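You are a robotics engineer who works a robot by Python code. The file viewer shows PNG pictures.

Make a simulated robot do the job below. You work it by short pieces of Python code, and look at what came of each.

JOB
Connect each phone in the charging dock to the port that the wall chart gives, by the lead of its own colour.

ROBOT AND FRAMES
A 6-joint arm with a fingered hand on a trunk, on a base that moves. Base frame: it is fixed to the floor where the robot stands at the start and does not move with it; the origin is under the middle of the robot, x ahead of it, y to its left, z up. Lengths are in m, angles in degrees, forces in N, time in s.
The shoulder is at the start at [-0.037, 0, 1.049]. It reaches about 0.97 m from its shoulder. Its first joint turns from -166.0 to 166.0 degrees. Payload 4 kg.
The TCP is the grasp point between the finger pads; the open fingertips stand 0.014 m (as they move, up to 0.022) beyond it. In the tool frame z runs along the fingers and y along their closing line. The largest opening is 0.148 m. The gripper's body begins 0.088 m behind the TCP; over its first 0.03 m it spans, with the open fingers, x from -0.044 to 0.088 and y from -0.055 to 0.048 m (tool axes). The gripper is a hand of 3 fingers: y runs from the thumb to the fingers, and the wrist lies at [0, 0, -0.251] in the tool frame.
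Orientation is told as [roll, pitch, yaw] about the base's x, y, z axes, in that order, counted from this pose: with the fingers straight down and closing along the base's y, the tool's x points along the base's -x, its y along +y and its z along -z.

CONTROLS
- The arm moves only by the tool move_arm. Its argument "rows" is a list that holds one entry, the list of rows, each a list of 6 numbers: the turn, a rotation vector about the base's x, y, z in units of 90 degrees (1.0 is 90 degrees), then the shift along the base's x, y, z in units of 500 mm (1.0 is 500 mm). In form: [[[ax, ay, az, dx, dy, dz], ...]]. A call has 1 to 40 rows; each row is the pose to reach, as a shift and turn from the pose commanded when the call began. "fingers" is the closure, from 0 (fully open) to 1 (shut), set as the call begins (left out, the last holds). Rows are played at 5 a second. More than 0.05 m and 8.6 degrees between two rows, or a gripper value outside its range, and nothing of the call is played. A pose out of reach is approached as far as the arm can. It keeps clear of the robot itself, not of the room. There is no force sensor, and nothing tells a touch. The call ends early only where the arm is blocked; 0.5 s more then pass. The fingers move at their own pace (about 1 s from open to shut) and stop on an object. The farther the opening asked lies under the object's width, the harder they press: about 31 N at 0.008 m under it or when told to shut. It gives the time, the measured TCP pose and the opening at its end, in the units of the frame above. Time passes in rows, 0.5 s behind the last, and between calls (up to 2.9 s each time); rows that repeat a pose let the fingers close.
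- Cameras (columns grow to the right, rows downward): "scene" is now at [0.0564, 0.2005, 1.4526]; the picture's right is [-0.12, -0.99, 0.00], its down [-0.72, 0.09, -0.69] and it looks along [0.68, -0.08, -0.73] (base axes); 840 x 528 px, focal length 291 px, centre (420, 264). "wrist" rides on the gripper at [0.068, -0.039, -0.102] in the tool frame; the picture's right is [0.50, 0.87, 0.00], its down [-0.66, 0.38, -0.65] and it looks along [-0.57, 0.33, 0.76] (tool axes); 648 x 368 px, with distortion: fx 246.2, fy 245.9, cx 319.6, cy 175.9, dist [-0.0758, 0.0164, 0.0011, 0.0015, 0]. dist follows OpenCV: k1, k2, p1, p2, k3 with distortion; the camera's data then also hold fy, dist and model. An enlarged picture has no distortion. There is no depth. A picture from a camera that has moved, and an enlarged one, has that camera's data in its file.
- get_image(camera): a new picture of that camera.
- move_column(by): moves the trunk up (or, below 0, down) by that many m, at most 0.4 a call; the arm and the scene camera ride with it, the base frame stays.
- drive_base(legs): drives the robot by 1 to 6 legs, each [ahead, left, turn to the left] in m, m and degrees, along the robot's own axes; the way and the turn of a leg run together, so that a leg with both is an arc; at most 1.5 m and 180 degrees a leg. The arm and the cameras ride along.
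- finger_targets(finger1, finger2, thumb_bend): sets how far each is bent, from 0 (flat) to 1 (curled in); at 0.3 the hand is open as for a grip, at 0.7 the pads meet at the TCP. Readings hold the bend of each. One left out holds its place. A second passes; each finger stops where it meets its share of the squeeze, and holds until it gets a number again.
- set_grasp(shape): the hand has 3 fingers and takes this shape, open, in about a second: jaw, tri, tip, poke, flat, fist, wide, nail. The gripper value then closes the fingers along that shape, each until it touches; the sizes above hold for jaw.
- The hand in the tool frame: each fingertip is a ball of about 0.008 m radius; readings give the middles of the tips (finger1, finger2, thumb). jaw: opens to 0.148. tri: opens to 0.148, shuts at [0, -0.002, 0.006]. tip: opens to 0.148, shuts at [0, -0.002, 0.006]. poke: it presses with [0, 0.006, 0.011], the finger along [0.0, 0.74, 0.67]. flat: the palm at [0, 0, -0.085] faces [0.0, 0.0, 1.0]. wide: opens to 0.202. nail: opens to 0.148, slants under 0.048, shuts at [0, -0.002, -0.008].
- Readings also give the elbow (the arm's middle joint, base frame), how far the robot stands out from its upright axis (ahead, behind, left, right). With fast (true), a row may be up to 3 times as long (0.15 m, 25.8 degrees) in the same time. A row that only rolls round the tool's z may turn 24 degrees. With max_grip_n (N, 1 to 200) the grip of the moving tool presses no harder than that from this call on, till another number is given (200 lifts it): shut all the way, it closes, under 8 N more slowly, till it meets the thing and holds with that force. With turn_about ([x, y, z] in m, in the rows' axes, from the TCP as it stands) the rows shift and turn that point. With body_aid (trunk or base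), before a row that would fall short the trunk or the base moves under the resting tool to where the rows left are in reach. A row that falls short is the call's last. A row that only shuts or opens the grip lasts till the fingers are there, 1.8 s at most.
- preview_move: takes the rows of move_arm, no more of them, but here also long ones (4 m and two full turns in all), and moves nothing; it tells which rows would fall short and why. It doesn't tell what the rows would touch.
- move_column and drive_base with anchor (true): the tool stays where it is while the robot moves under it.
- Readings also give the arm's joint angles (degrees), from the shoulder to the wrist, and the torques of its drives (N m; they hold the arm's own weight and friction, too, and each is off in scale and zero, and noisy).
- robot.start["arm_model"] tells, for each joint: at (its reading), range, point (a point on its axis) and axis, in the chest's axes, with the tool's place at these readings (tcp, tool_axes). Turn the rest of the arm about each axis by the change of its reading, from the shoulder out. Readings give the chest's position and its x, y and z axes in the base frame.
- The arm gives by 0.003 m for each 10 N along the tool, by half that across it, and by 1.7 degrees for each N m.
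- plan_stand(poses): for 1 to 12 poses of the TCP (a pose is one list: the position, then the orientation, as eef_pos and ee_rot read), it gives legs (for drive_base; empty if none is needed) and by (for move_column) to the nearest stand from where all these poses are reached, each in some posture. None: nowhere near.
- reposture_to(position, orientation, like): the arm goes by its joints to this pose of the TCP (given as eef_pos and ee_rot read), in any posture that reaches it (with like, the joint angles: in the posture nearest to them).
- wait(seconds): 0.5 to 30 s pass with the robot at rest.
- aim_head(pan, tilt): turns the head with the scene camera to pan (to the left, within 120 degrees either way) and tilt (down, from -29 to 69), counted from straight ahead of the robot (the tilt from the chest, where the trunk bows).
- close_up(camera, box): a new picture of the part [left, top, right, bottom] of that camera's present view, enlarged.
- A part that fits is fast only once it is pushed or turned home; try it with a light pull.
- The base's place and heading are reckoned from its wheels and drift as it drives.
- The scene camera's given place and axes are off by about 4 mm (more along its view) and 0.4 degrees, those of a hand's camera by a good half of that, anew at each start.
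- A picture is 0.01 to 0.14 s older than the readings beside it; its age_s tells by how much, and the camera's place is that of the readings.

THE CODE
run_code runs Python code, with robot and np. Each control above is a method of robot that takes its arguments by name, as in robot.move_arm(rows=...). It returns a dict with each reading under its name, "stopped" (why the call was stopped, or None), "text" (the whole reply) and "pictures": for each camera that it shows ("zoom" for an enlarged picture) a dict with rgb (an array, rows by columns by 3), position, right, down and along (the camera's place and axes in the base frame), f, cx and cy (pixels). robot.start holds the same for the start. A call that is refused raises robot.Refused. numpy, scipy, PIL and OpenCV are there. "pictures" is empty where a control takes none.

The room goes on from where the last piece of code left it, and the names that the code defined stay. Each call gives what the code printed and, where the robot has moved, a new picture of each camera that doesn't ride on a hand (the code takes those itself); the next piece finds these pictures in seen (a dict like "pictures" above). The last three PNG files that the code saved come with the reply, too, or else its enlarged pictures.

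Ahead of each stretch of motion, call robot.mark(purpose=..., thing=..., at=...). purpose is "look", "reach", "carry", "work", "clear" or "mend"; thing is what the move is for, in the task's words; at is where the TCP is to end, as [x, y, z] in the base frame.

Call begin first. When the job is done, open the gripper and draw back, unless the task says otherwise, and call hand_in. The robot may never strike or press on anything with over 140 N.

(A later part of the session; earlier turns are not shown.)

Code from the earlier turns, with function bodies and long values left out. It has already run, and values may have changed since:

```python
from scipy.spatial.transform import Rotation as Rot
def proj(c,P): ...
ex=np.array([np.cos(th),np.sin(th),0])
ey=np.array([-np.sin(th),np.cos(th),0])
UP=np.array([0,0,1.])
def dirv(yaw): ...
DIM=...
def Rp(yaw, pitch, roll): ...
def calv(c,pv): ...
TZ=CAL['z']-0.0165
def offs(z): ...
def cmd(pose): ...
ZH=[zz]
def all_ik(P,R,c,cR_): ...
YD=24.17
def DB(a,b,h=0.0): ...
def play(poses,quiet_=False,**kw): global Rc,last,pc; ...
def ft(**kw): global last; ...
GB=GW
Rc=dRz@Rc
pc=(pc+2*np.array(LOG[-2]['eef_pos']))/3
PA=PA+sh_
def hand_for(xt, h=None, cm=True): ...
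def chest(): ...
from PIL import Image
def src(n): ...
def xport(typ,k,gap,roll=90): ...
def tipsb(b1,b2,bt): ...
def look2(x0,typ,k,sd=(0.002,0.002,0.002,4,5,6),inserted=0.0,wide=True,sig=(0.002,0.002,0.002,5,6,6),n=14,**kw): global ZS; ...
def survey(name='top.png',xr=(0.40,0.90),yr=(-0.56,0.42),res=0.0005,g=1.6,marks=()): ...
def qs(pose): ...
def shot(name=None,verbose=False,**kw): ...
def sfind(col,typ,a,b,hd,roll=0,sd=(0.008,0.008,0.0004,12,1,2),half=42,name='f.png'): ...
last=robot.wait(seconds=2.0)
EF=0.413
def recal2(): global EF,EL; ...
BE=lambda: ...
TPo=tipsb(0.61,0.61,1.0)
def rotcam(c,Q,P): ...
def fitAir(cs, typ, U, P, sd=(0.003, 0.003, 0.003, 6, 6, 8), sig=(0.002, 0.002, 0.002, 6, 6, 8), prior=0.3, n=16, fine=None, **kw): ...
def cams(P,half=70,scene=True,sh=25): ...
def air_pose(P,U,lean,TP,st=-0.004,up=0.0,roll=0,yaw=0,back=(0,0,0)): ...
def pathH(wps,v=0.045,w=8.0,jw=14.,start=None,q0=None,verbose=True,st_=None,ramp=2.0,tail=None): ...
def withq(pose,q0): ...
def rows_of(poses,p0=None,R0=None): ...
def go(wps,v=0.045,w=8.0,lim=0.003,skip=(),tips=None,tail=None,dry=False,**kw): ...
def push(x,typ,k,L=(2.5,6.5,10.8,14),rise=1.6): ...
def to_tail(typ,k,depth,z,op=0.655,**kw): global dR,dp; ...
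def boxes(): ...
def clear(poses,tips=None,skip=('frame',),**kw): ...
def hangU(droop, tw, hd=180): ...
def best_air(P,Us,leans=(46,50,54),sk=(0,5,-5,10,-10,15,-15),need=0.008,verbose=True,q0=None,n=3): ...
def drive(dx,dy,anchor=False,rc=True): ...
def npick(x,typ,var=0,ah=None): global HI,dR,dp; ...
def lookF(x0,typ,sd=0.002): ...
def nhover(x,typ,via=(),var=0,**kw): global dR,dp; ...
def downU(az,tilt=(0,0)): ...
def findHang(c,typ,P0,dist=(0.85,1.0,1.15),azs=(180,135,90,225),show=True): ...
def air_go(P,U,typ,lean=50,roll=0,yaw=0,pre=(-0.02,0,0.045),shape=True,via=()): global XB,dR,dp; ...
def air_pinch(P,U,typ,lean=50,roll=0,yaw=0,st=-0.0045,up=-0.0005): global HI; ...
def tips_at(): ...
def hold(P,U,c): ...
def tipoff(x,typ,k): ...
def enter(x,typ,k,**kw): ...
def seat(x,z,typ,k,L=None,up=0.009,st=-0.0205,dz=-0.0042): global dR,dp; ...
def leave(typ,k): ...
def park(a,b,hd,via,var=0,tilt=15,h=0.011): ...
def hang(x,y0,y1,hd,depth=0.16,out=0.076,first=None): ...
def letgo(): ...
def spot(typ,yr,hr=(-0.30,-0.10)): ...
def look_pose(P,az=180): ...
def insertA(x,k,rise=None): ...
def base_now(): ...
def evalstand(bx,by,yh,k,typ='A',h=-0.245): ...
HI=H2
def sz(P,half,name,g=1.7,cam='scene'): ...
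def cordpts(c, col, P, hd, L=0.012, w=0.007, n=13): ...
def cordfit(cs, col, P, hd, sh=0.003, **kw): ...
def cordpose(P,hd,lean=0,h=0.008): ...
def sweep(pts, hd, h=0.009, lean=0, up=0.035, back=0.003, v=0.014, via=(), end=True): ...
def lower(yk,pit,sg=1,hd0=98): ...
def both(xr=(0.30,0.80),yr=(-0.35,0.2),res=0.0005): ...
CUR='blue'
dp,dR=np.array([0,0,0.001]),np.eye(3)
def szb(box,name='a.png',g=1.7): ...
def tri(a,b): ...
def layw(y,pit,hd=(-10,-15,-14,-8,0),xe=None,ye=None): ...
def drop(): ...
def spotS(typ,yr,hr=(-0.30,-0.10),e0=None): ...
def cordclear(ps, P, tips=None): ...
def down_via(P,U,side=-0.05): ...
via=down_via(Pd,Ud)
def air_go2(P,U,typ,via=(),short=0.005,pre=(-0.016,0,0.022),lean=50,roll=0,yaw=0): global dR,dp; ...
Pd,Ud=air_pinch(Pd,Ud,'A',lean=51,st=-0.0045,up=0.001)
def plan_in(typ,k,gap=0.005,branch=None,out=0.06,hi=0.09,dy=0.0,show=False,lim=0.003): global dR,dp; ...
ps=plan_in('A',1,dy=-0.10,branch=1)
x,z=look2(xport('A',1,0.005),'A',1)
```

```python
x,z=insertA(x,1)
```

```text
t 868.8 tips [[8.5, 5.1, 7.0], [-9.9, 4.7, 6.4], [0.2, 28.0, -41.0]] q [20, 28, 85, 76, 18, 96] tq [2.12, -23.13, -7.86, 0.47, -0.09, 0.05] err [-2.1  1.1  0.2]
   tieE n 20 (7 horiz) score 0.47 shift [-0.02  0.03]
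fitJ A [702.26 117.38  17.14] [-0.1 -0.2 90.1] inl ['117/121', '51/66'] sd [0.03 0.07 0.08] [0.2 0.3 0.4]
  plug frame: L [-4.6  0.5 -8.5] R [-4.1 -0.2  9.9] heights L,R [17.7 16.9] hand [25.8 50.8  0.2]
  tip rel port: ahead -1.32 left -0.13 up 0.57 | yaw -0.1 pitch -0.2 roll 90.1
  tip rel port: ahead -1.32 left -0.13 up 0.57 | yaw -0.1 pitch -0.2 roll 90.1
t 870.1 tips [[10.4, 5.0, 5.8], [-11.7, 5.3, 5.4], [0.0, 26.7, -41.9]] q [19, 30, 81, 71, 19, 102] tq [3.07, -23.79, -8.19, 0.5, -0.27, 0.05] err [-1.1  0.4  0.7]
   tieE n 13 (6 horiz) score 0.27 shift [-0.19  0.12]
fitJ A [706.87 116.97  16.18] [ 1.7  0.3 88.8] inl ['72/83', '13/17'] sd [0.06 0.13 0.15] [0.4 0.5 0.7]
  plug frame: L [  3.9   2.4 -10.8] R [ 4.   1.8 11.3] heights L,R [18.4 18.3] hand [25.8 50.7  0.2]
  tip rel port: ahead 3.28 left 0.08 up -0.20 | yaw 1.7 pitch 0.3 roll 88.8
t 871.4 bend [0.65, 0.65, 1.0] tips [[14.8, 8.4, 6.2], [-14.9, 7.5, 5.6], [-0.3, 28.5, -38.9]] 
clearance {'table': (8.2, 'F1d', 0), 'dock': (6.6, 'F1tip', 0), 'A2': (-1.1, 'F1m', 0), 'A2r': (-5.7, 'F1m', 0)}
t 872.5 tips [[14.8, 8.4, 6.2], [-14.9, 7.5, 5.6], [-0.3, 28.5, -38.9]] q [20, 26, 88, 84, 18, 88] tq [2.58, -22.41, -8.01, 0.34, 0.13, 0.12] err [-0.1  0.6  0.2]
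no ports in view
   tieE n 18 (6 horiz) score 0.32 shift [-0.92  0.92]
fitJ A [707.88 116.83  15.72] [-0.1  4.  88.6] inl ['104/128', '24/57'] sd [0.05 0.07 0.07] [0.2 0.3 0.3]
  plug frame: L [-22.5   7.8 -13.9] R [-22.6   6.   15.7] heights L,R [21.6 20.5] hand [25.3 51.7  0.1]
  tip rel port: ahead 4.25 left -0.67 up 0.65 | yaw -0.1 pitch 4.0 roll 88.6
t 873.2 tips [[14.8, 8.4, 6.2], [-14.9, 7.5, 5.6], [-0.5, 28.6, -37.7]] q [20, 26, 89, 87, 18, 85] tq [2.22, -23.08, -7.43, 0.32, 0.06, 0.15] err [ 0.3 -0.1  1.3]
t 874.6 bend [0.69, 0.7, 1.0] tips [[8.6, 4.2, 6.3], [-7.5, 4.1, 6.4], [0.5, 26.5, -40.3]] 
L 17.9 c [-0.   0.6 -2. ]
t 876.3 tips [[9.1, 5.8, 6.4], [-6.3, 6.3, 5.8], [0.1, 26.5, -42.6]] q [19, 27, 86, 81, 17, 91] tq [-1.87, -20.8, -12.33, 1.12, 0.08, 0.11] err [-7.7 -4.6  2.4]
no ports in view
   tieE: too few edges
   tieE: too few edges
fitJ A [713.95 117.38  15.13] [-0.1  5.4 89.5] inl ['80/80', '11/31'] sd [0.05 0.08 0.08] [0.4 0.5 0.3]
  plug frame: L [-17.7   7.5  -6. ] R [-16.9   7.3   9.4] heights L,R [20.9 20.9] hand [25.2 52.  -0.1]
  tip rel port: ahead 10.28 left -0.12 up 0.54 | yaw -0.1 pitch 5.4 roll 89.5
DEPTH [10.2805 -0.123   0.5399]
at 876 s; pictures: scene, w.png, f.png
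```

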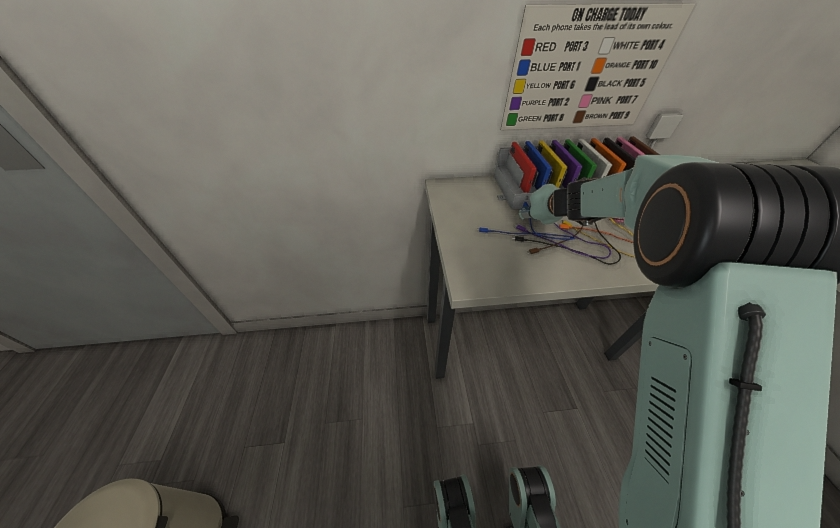

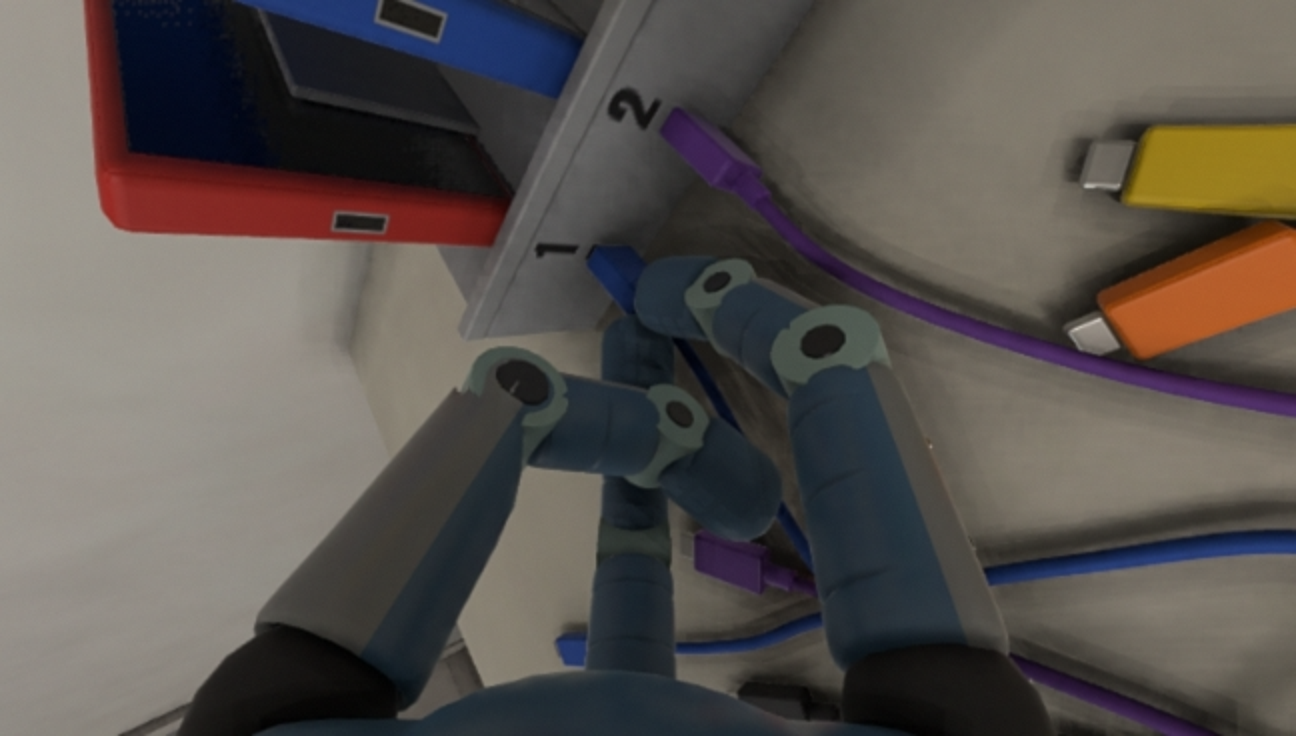

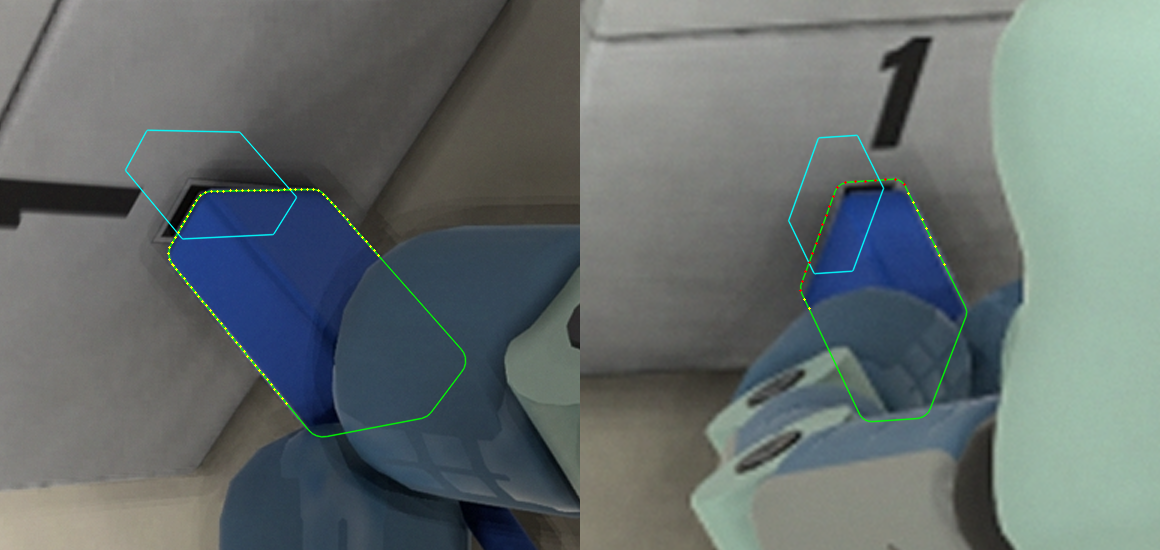

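```python
p0=pc.copy();robot.mark(purpose='work',thing='blue lead, press the plug home',at=(p0+ex*0.001+UP*0.003).tolist())
play([(p0+ex*a*1e-3+UP*b*1e-3,Rc) for a,b in((-3.5,1.2),(-3.5,3),(-1,3.2),(1.0,3.2))])
x,z=look2(xport('A',1,-0.0094),'A',1,sd=(0.002,0.0005,0.0005,2,2,2),inserted=0.008)
```

```text
t 877.5 tips [[10.0, 6.9, 7.0], [-6.3, 6.4, 6.0], [-0.1, 26.0, -43.1]] q [19, 27, 85, 80, 17, 93] tq [-1.3, -21.7, -11.96, 1.11, -0.03, 0.09] err [-7.  -5.5  3.5]
no ports in view
   tieE: too few edges
   tieE: too few edges
Traceback (most recent call last):
  File "code531", line 3, in <module>
    x,z=look2(xport('A',1,-0.0094),'A',1,sd=(0.002,0.0005,0.0005,2,2,2),inserted=0.008)
        ~~~~~^^^^^^^^^^^^^^^^^^^^^^^^^^^^^^^^^^^^^^^^^^^^^^^^^^^^^^^^^^^^^^^^^^^^^^^^^^
  File "code281", line 11, in look2
    x=fitJ([zw,zs],typ,x0,(0.0007,0.0007,0.0007,2,2.5,3),sig=sig,inserted=inserted,n=n,**kw);relport(x,typ,k);return x,zw
  File "code196", line 34, in fitJ
    x=best['x'];ims=[]
      ~~~~^^^^^
TypeError: 'NoneType' object is not subscriptable
at 878 s; pictures: scene, w.png
```

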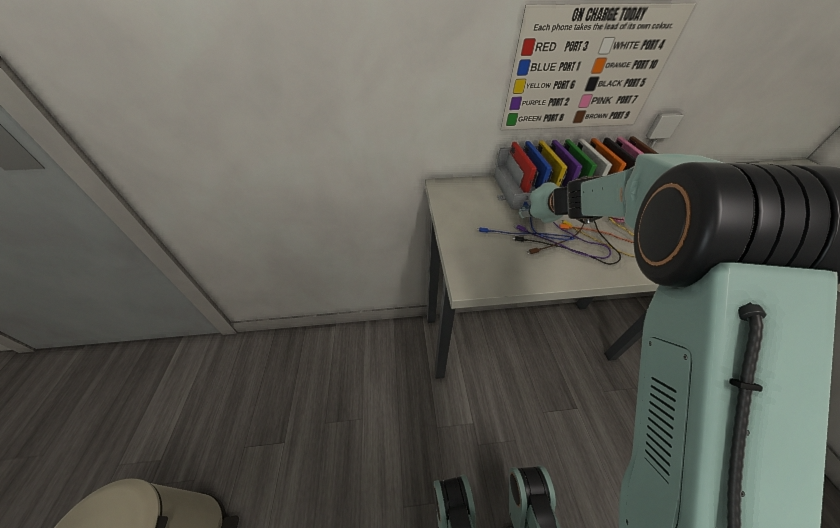

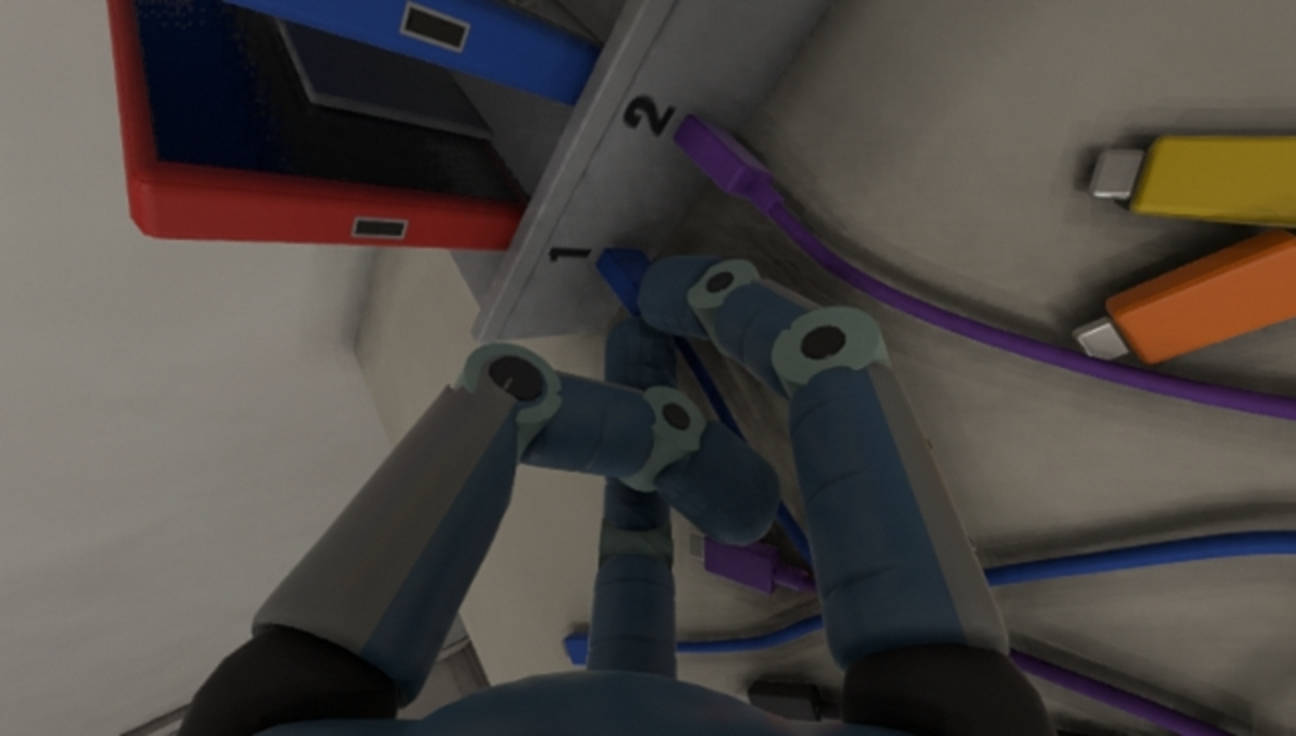

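```python
def seatpics(P):
    a=sz(P,30,'a.png',g=2.2,cam='wrist');b=sz(P,14,'b.png',g=1.7)
seatpics(PA[0]);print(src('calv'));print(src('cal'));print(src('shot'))
```

```text
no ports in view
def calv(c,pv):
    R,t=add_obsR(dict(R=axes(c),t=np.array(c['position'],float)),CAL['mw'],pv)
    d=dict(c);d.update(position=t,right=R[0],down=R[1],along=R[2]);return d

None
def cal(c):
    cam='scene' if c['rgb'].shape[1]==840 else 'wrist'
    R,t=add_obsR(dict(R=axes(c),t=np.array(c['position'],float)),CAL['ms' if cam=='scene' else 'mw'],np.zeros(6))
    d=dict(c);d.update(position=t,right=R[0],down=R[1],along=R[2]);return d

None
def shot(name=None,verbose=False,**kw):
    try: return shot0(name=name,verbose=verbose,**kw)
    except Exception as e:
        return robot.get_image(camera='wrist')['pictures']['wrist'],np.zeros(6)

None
at 878 s; pictures: a.png, b.png
```

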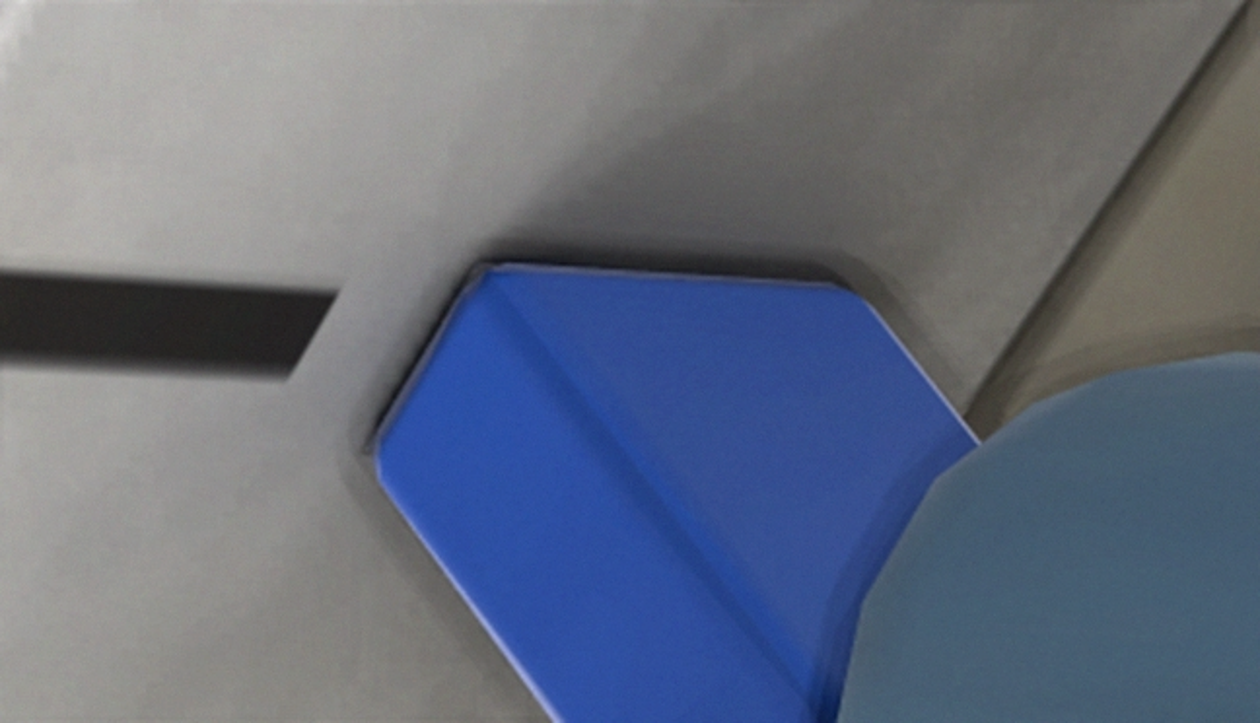

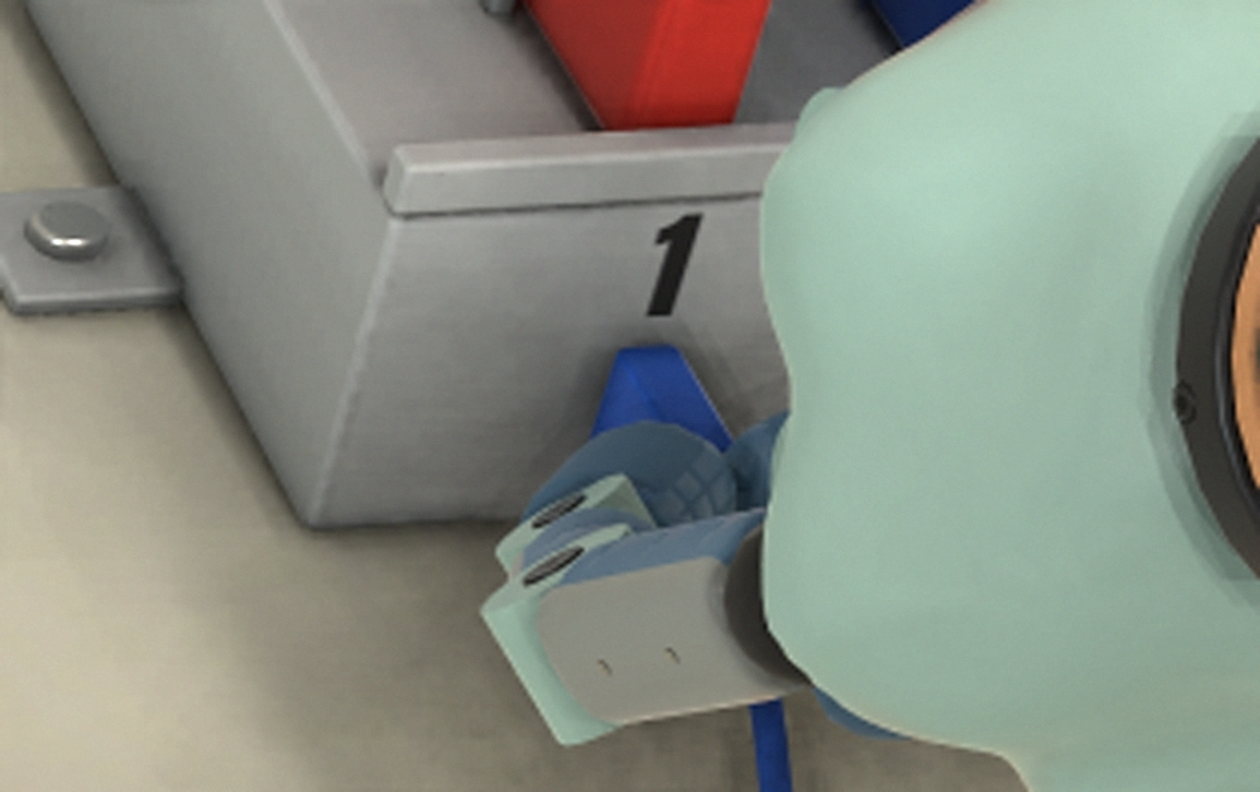

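```python
def crop(c,P,r=0.013,g=2.4,n=420):
    uv=proj(c,P[None])[0];s=c['f']*r/np.linalg.norm(P-c['position']);im=Image.fromarray(np.clip(c['rgb'].astype(float)*g,0,255).astype(np.uint8))
    return np.array(im.resize((n,n),Image.BICUBIC,box=None) if False else im.crop((int(uv[0]-s),int(uv[1]-s),int(uv[0]+s),int(uv[1]+s))).resize((n,n),Image.BICUBIC))
for i in range(1,24):
    c=ZH[-i];print(i,np.round(BE()@(np.array(c['position'])-[0,0,TZ])*1e3),end=' | ')
```

```text
1 [641.  50. 123.] | 2 [640.  49. 120.] | 3 [631.  48. 121.] | 4 [658.  47. 117.] | 5 [644.  47. 116.] | 6 [638.  50. 118.] | 7 [ 578. -228.  118.] | 8 [ 576. -226.  117.] | 9 [ 635. -206.  122.] | 10 [ 627. -205.  120.] | 11 [ 652. -207.  118.] | 12 [ 638. -206.  116.] | 13 [ 634. -204.  115.] | 14 [ 583. -309.  119.] | 15 [ 582. -307.  114.] | 16 [ 634. -293.  122.] | 17 [ 622. -289.  120.] | 18 [ 657. -290.  121.] | 19 [ 644. -289.  121.] | 20 [ 638. -288.  122.] | 21 [685. 213. 193.] | 22 [876. 255. 119.] | 23 [876. 255. 119.] |
at 878 s; pictures: none, as the robot has not moved
```

```python
ims=[np.clip(ZH[-i]['rgb'].astype(float)*2.4,0,255).astype(np.uint8)[60:230,170:400] for i in(16,9,1)]
Image.fromarray(np.hstack(ims)).resize((1380,340),Image.BICUBIC).save('a.png')
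```

```text
at 878 s; pictures: a.png
```

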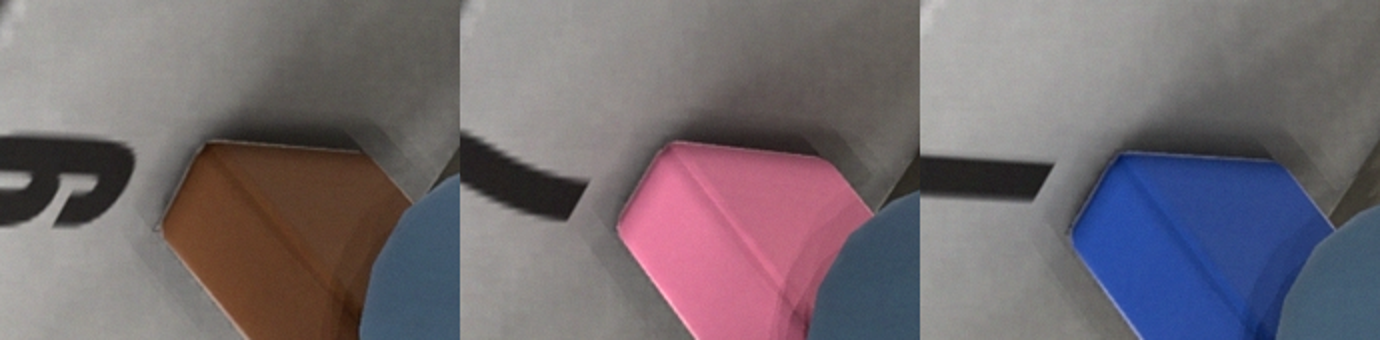

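```python
ps=leave('A',1);robot.mark(purpose='clear',thing='blue lead, dock plug',at=ps[-1][0].tolist());play(ps)
dp,dR=np.array([0,0,0.001]),np.eye(3);gK=np.array([0,0.004,0.0058])
b0=base_now();D_=np.array([0.115-b0[0],-0.10-b0[1]]);sh=ex*D_[0]+ey*D_[1]
tg=cordpose(DB(0.665,-0.43)-sh,50,0,0.085);print(qs(tg))
ps=go([tg],dry=True,tips=np.array(last['fingertips']))
r=clear([(tg[0]+sh*f,tg[1]) for f in np.linspace(0,1,20)],np.array(last['fingertips']),lim=0.04,sub=1)
assert min([v[0] for v in r.values()]+[1])>0.02
robot.mark(purpose='reach',thing='white lead, phone plug',at=(tg[0]+sh).tolist());play(ps)
survey('a.png',xr=(0.40,0.80),yr=(-0.3,0.40),res=0.0005)
drive(*D_);recal2();both(xr=(0.40,0.78),yr=(-0.56,-0.08),res=0.00037)
```

```text
t 878.6 tips [[9.1, 4.2, 7.2], [-4.8, 4.6, 5.4], [0.2, 26.8, -43.8]] q [20, 23, 89, 80, 18, 92] tq [2.37, -22.87, -7.4, 0.49, 0.0, 0.04] err [-1.1 -0.   1.2]
[[34, 39, 40, 8, 90, 97]]
rows 12 way [[20, 23, 89, 81, 18, 91], [34, 39, 40, 8, 90, 97]] J2min 23 J3 40 89 |J5|min 18
clearance all > 12 mm
clearance all > 40 mm
t 881.5 tips [[8.9, 2.9, 7.1], [-4.8, 4.6, 5.4], [0.1, 27.0, -43.5]] q [34, 38, 40, 8, 90, 98] tq [3.55, -24.43, -7.79, 0.08, 0.03, 0.13] err [0.1 0.4 1. ]
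t 885.3 None base [0.1518, -0.043, 26.3] q [34, 39, 40, 8, 90, 98]
base at 0.119 -0.104
n 13 d ex mm 0.85 d ey mm 1.33 yaw deg 0.296 sd [0.6028 0.1686]
recal n 13 YD 25.497 D0 0.7244 L0 0.1151
at 885 s; pictures: scene, a.png, top.png, w.png
```

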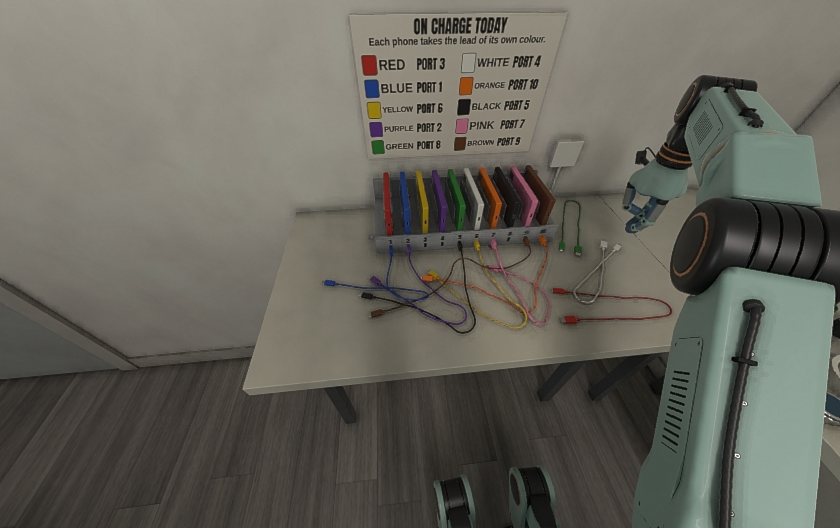

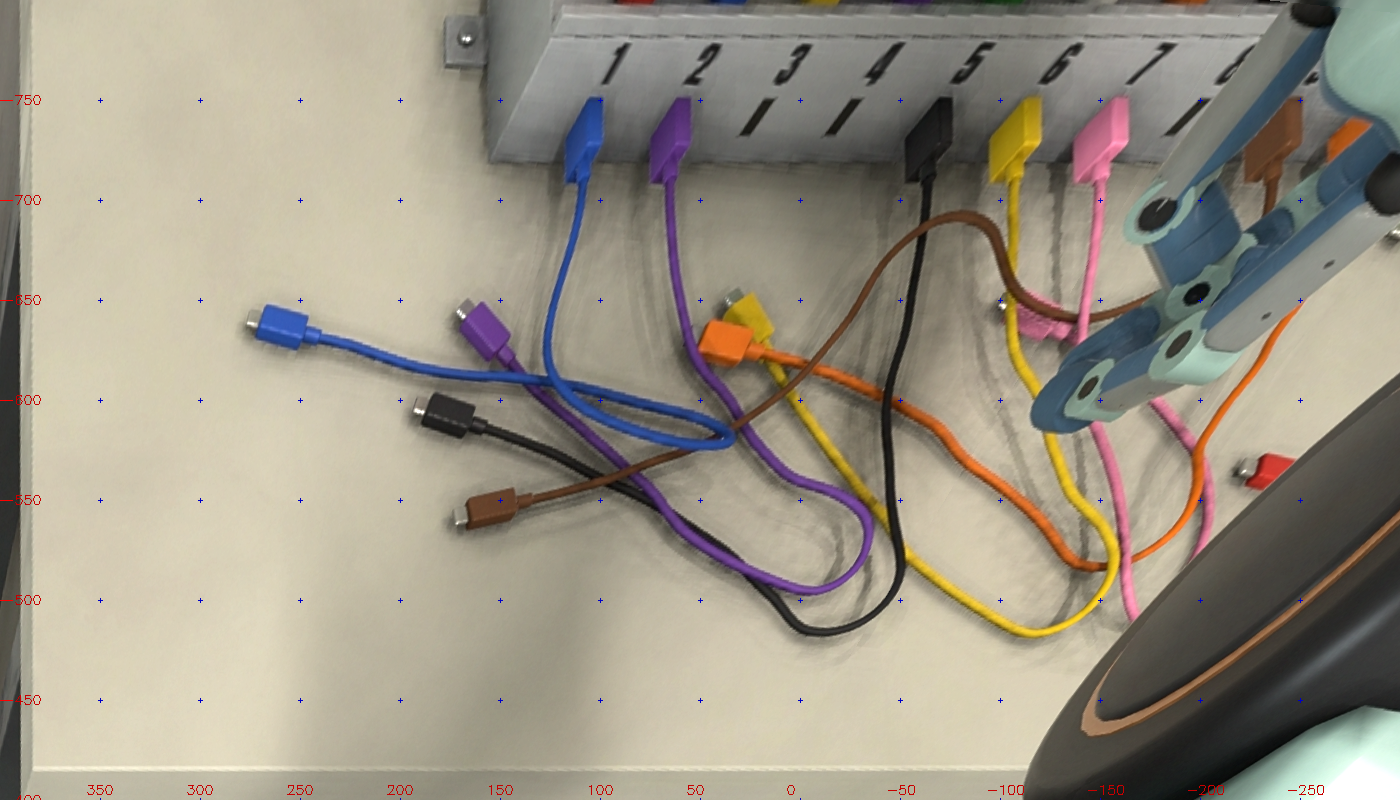

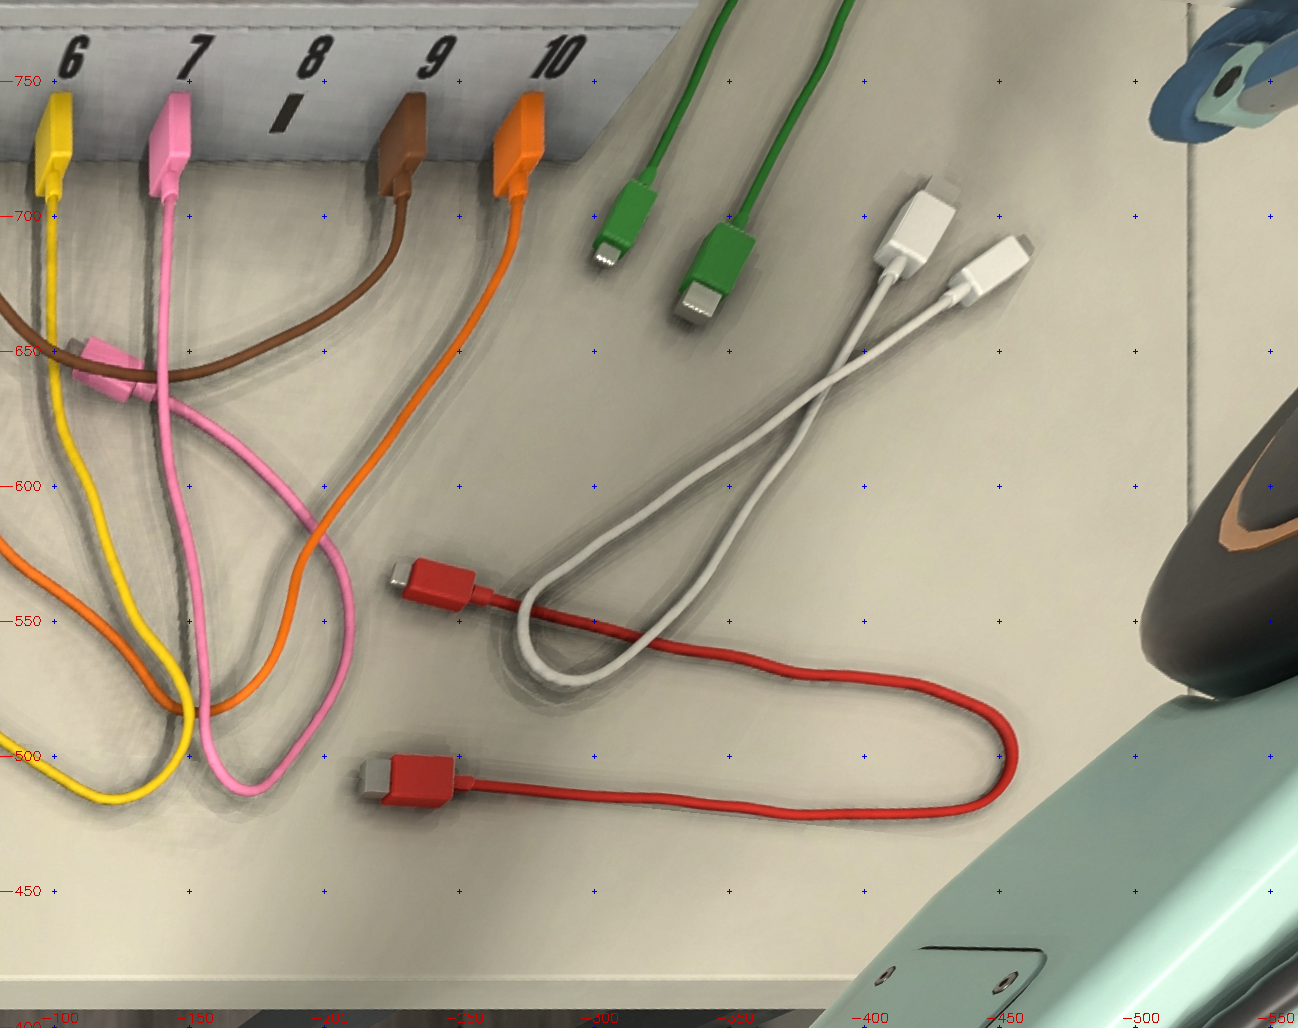

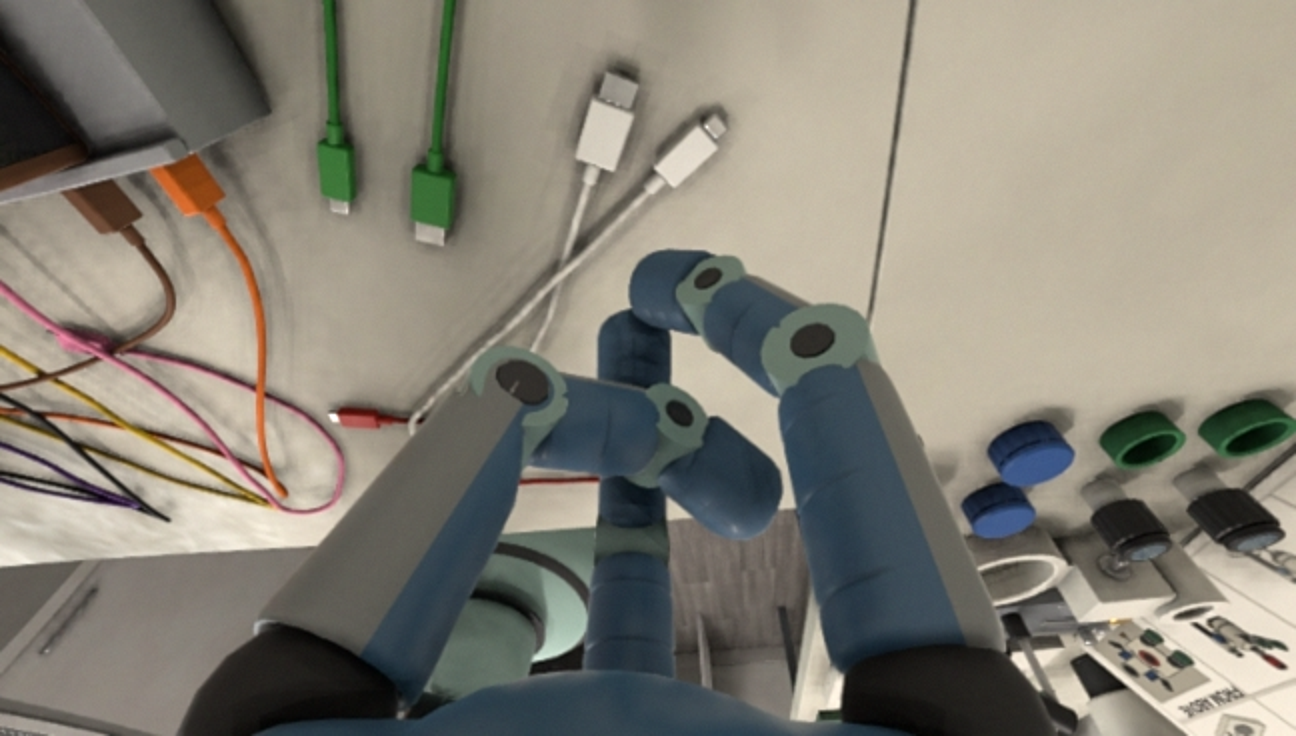

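```python
CUR='white';xc_=sfind('white','C',0.680,-0.447,-55);xa_=sfind('white','A',0.695,-0.419,-30)
W,pv=shot(verbose=False);dp,dR=offs(calv(W,pv));print(dp)
F=np.array(last['fingertips']);gK=(F[0]+F[1])/2
def boxd(P,x_,typ):
    D=DIM[typ];q=Rp(x_[3],0,0).T@(np.r_[P[:2],x_[2]]-x_[:3]);return np.linalg.norm(np.maximum(abs(q[:2])-[D['L']/2,D['W']/2],0))*1e3
for c_ in((0.692,-0.438),(0.693,-0.4405),(0.694,-0.4405),(0.696,-0.442)):
    print(c_,[(round(boxd(DB(*c_)+dirv(YD-42)*s,xa_,'A'),1),round(boxd(DB(*c_)+dirv(YD-42)*s,xc_,'C'),1)) for s in(-0.007,0.007)])
```

```text
fit C [ 0.8066 -0.1104  0.8022] [-28.9  -0.6   1.6] inl 80/88 sc 60 sd [0.42 0.19 0.3 ] [0.3 0.5 1.3] | others [(60, 2), (33, 2)]
white C [ 680.5 -446.8    3.   -54.4   -0.6    1.6]
fit A [ 0.8064 -0.0794  0.8025] [-4.7 -0.1 -0.2] inl 117/127 sc 83 sd [0.4  0.16 0.29] [0.3 0.5 0.8] | others [(83, 0), (82, 0)]
white A [ 693.7 -418.8    3.3  -30.2   -0.1   -0.2]
[-0.0002 -0.0012  0.0009]
(0.692, -0.438) [(np.float64(8.1), np.float64(6.8)), (np.float64(11.6), np.float64(9.8))]
(0.693, -0.4405) [(np.float64(9.8), np.float64(6.1)), (np.float64(13.9), np.float64(9.1))]
(0.694, -0.4405) [(np.float64(9.3), np.float64(6.9)), (np.float64(13.9), np.float64(10.0))]
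(0.696, -0.442) [(np.float64(9.6), np.float64(7.7)), (np.float64(15.5), np.float64(10.7))]
at 885 s; pictures: f.png
```

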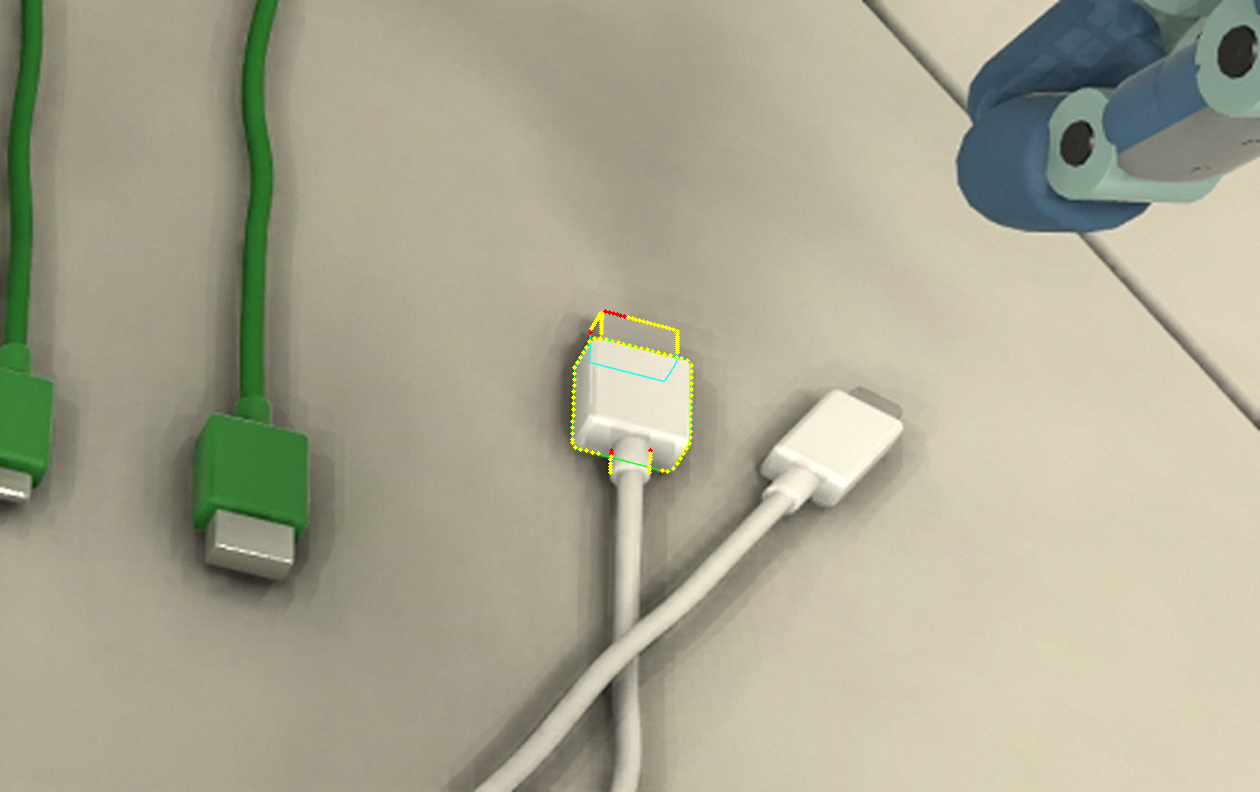

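```python
ps=sweep([(0.6955,-0.4405),(0.672,-0.456)],46,h=0.0104)
robot.mark(purpose='work',thing='white lead, push its phone plug aside to make room',at=DB(0.672,-0.456,0.015).tolist());play(ps)
both(xr=(0.40,0.78),yr=(-0.56,-0.08),res=0.00037)
```

```text
rows 5 way [[34, 39, 40, 8, 90, 97], [33, 47, 33, 7, 89, 102], [33, 47, 37, 7, 85, 102]] J2min 39 J3 33 40 |J5|min 85
clearance {'table': (2.4, 'F1tip', 4)}
clearance {'table': (2.4, 'F1tip', 4)}
t 888.0 tips [[8.9, 2.9, 7.1], [-4.8, 4.6, 5.4], [0.2, 26.9, -42.7]] q [34, 44, 36, 8, 89, 101] tq [4.0, -27.46, -7.54, 0.2, -0.06, 0.08] err [-0.5  0.6 -0.2]
at 888 s; pictures: scene, top.png, w.png
```

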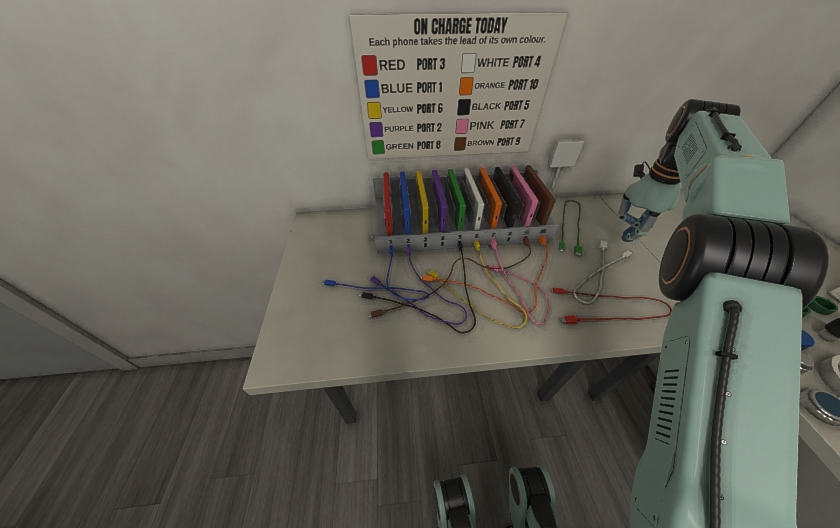

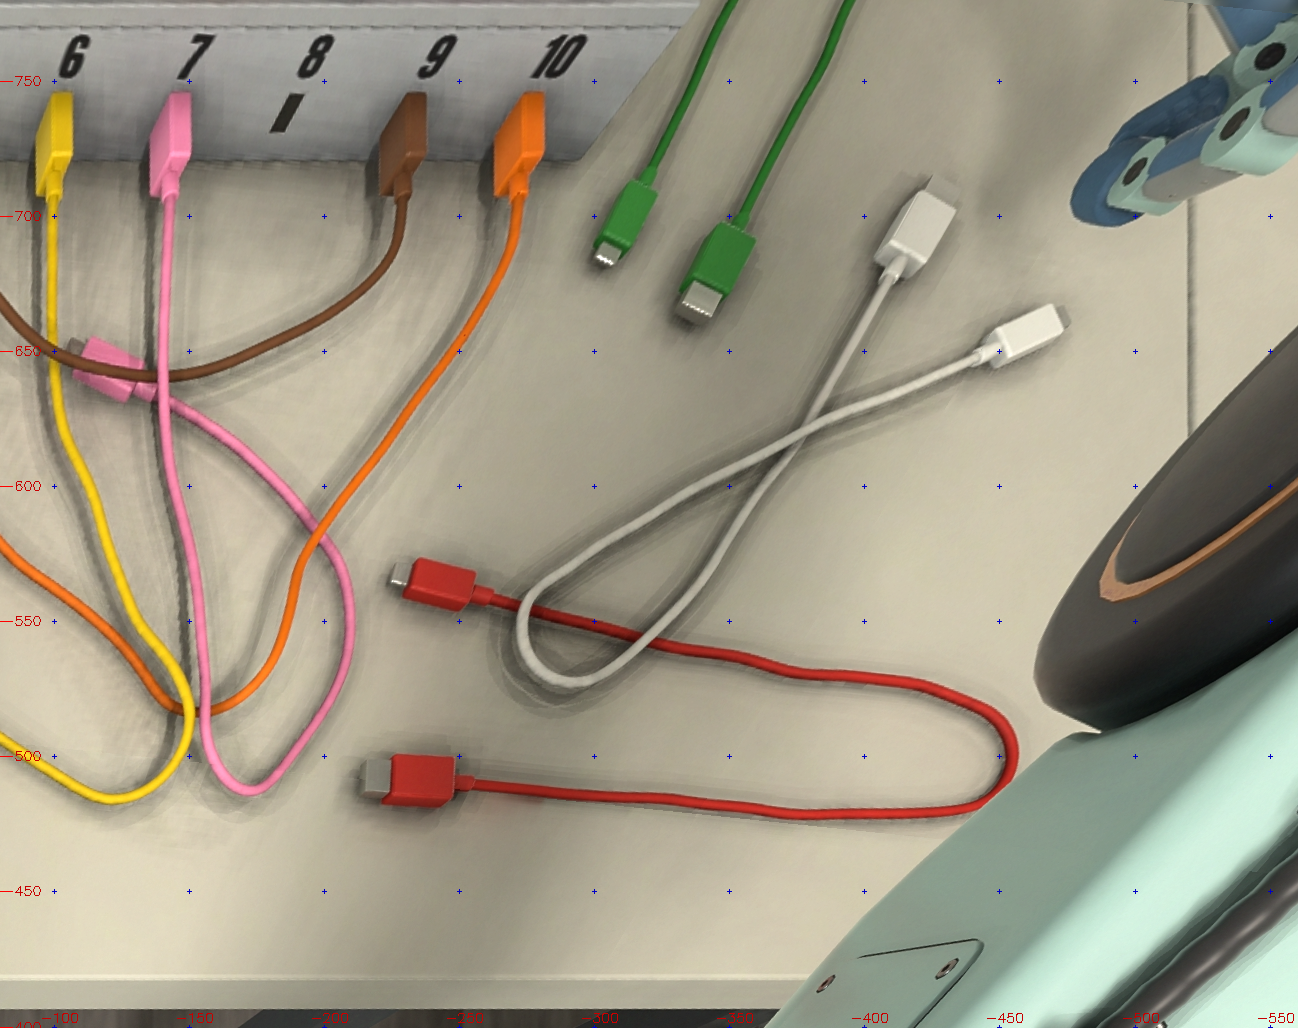

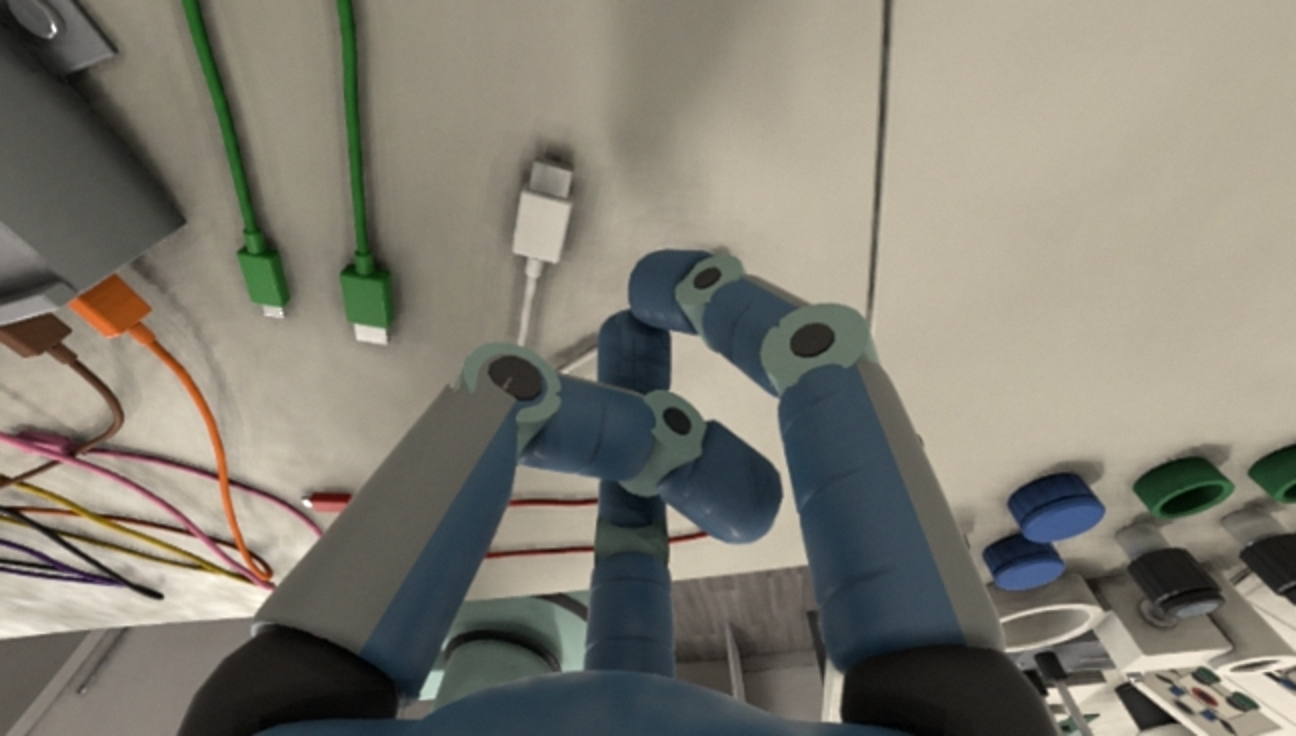

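```python
xc_=sfind('white','C',0.656,-0.459,-65);x,z=nhover(xc_,'C',var=120)
```

```text
fit C [ 0.7905 -0.1321  0.8021] [-39.1  -0.8   0.9] inl 78/92 sc 54 sd [0.4 0.2 0.3] [0.3 0.5 1.3] | others [(53, 1), (53, 1)]
white C [ 656.6 -459.5    2.9  -64.6   -0.8    0.9]
rows 4 way [[35, 44, 35, 8, 89, 101], [37, 42, 40, 8, 86, 89], [37, 42, 46, 8, 81, 88]] J2min 42 J3 35 46 |J5|min 81
clearance all > 12 mm
t 889.3 tips [[16.8, 10.2, -8.2], [-18.3, 10.4, -8.9], [0.7, -20.0, -8.3]] q [36, 42, 46, 8, 81, 88] tq [3.86, -26.33, -7.58, 0.06, -0.04, 0.14] err [-1.5  0.4  0.6]
no ports in view
fitJ C [ 653.23 -454.06    3.71] [-65.6  -0.9  -0.1] inl ['51/99'] sd [0.12 0.1  0.1 ] [0.5 0.5 0.3]
  plug frame: L [  3.6 -16.7  22.4] R [33.6  1.5 22.3] heights L,R [26.1 25.5] hand [80.8  0.  -0.2]
  tips (along,left,up) F1,F2,T [[33.6, 1.5, 22.3], [3.6, -16.7, 22.5], [4.3, 19.1, 21.9]] heights [25.5 26.1 25.6] handB [55.3  0.  -0.2]
plug [ 653.2 -454.1    3.7  -65.6   -0.9   -0.1] bend [0.69, 0.69, 0.57]
at 889 s; pictures: scene, w.png, f.png
```

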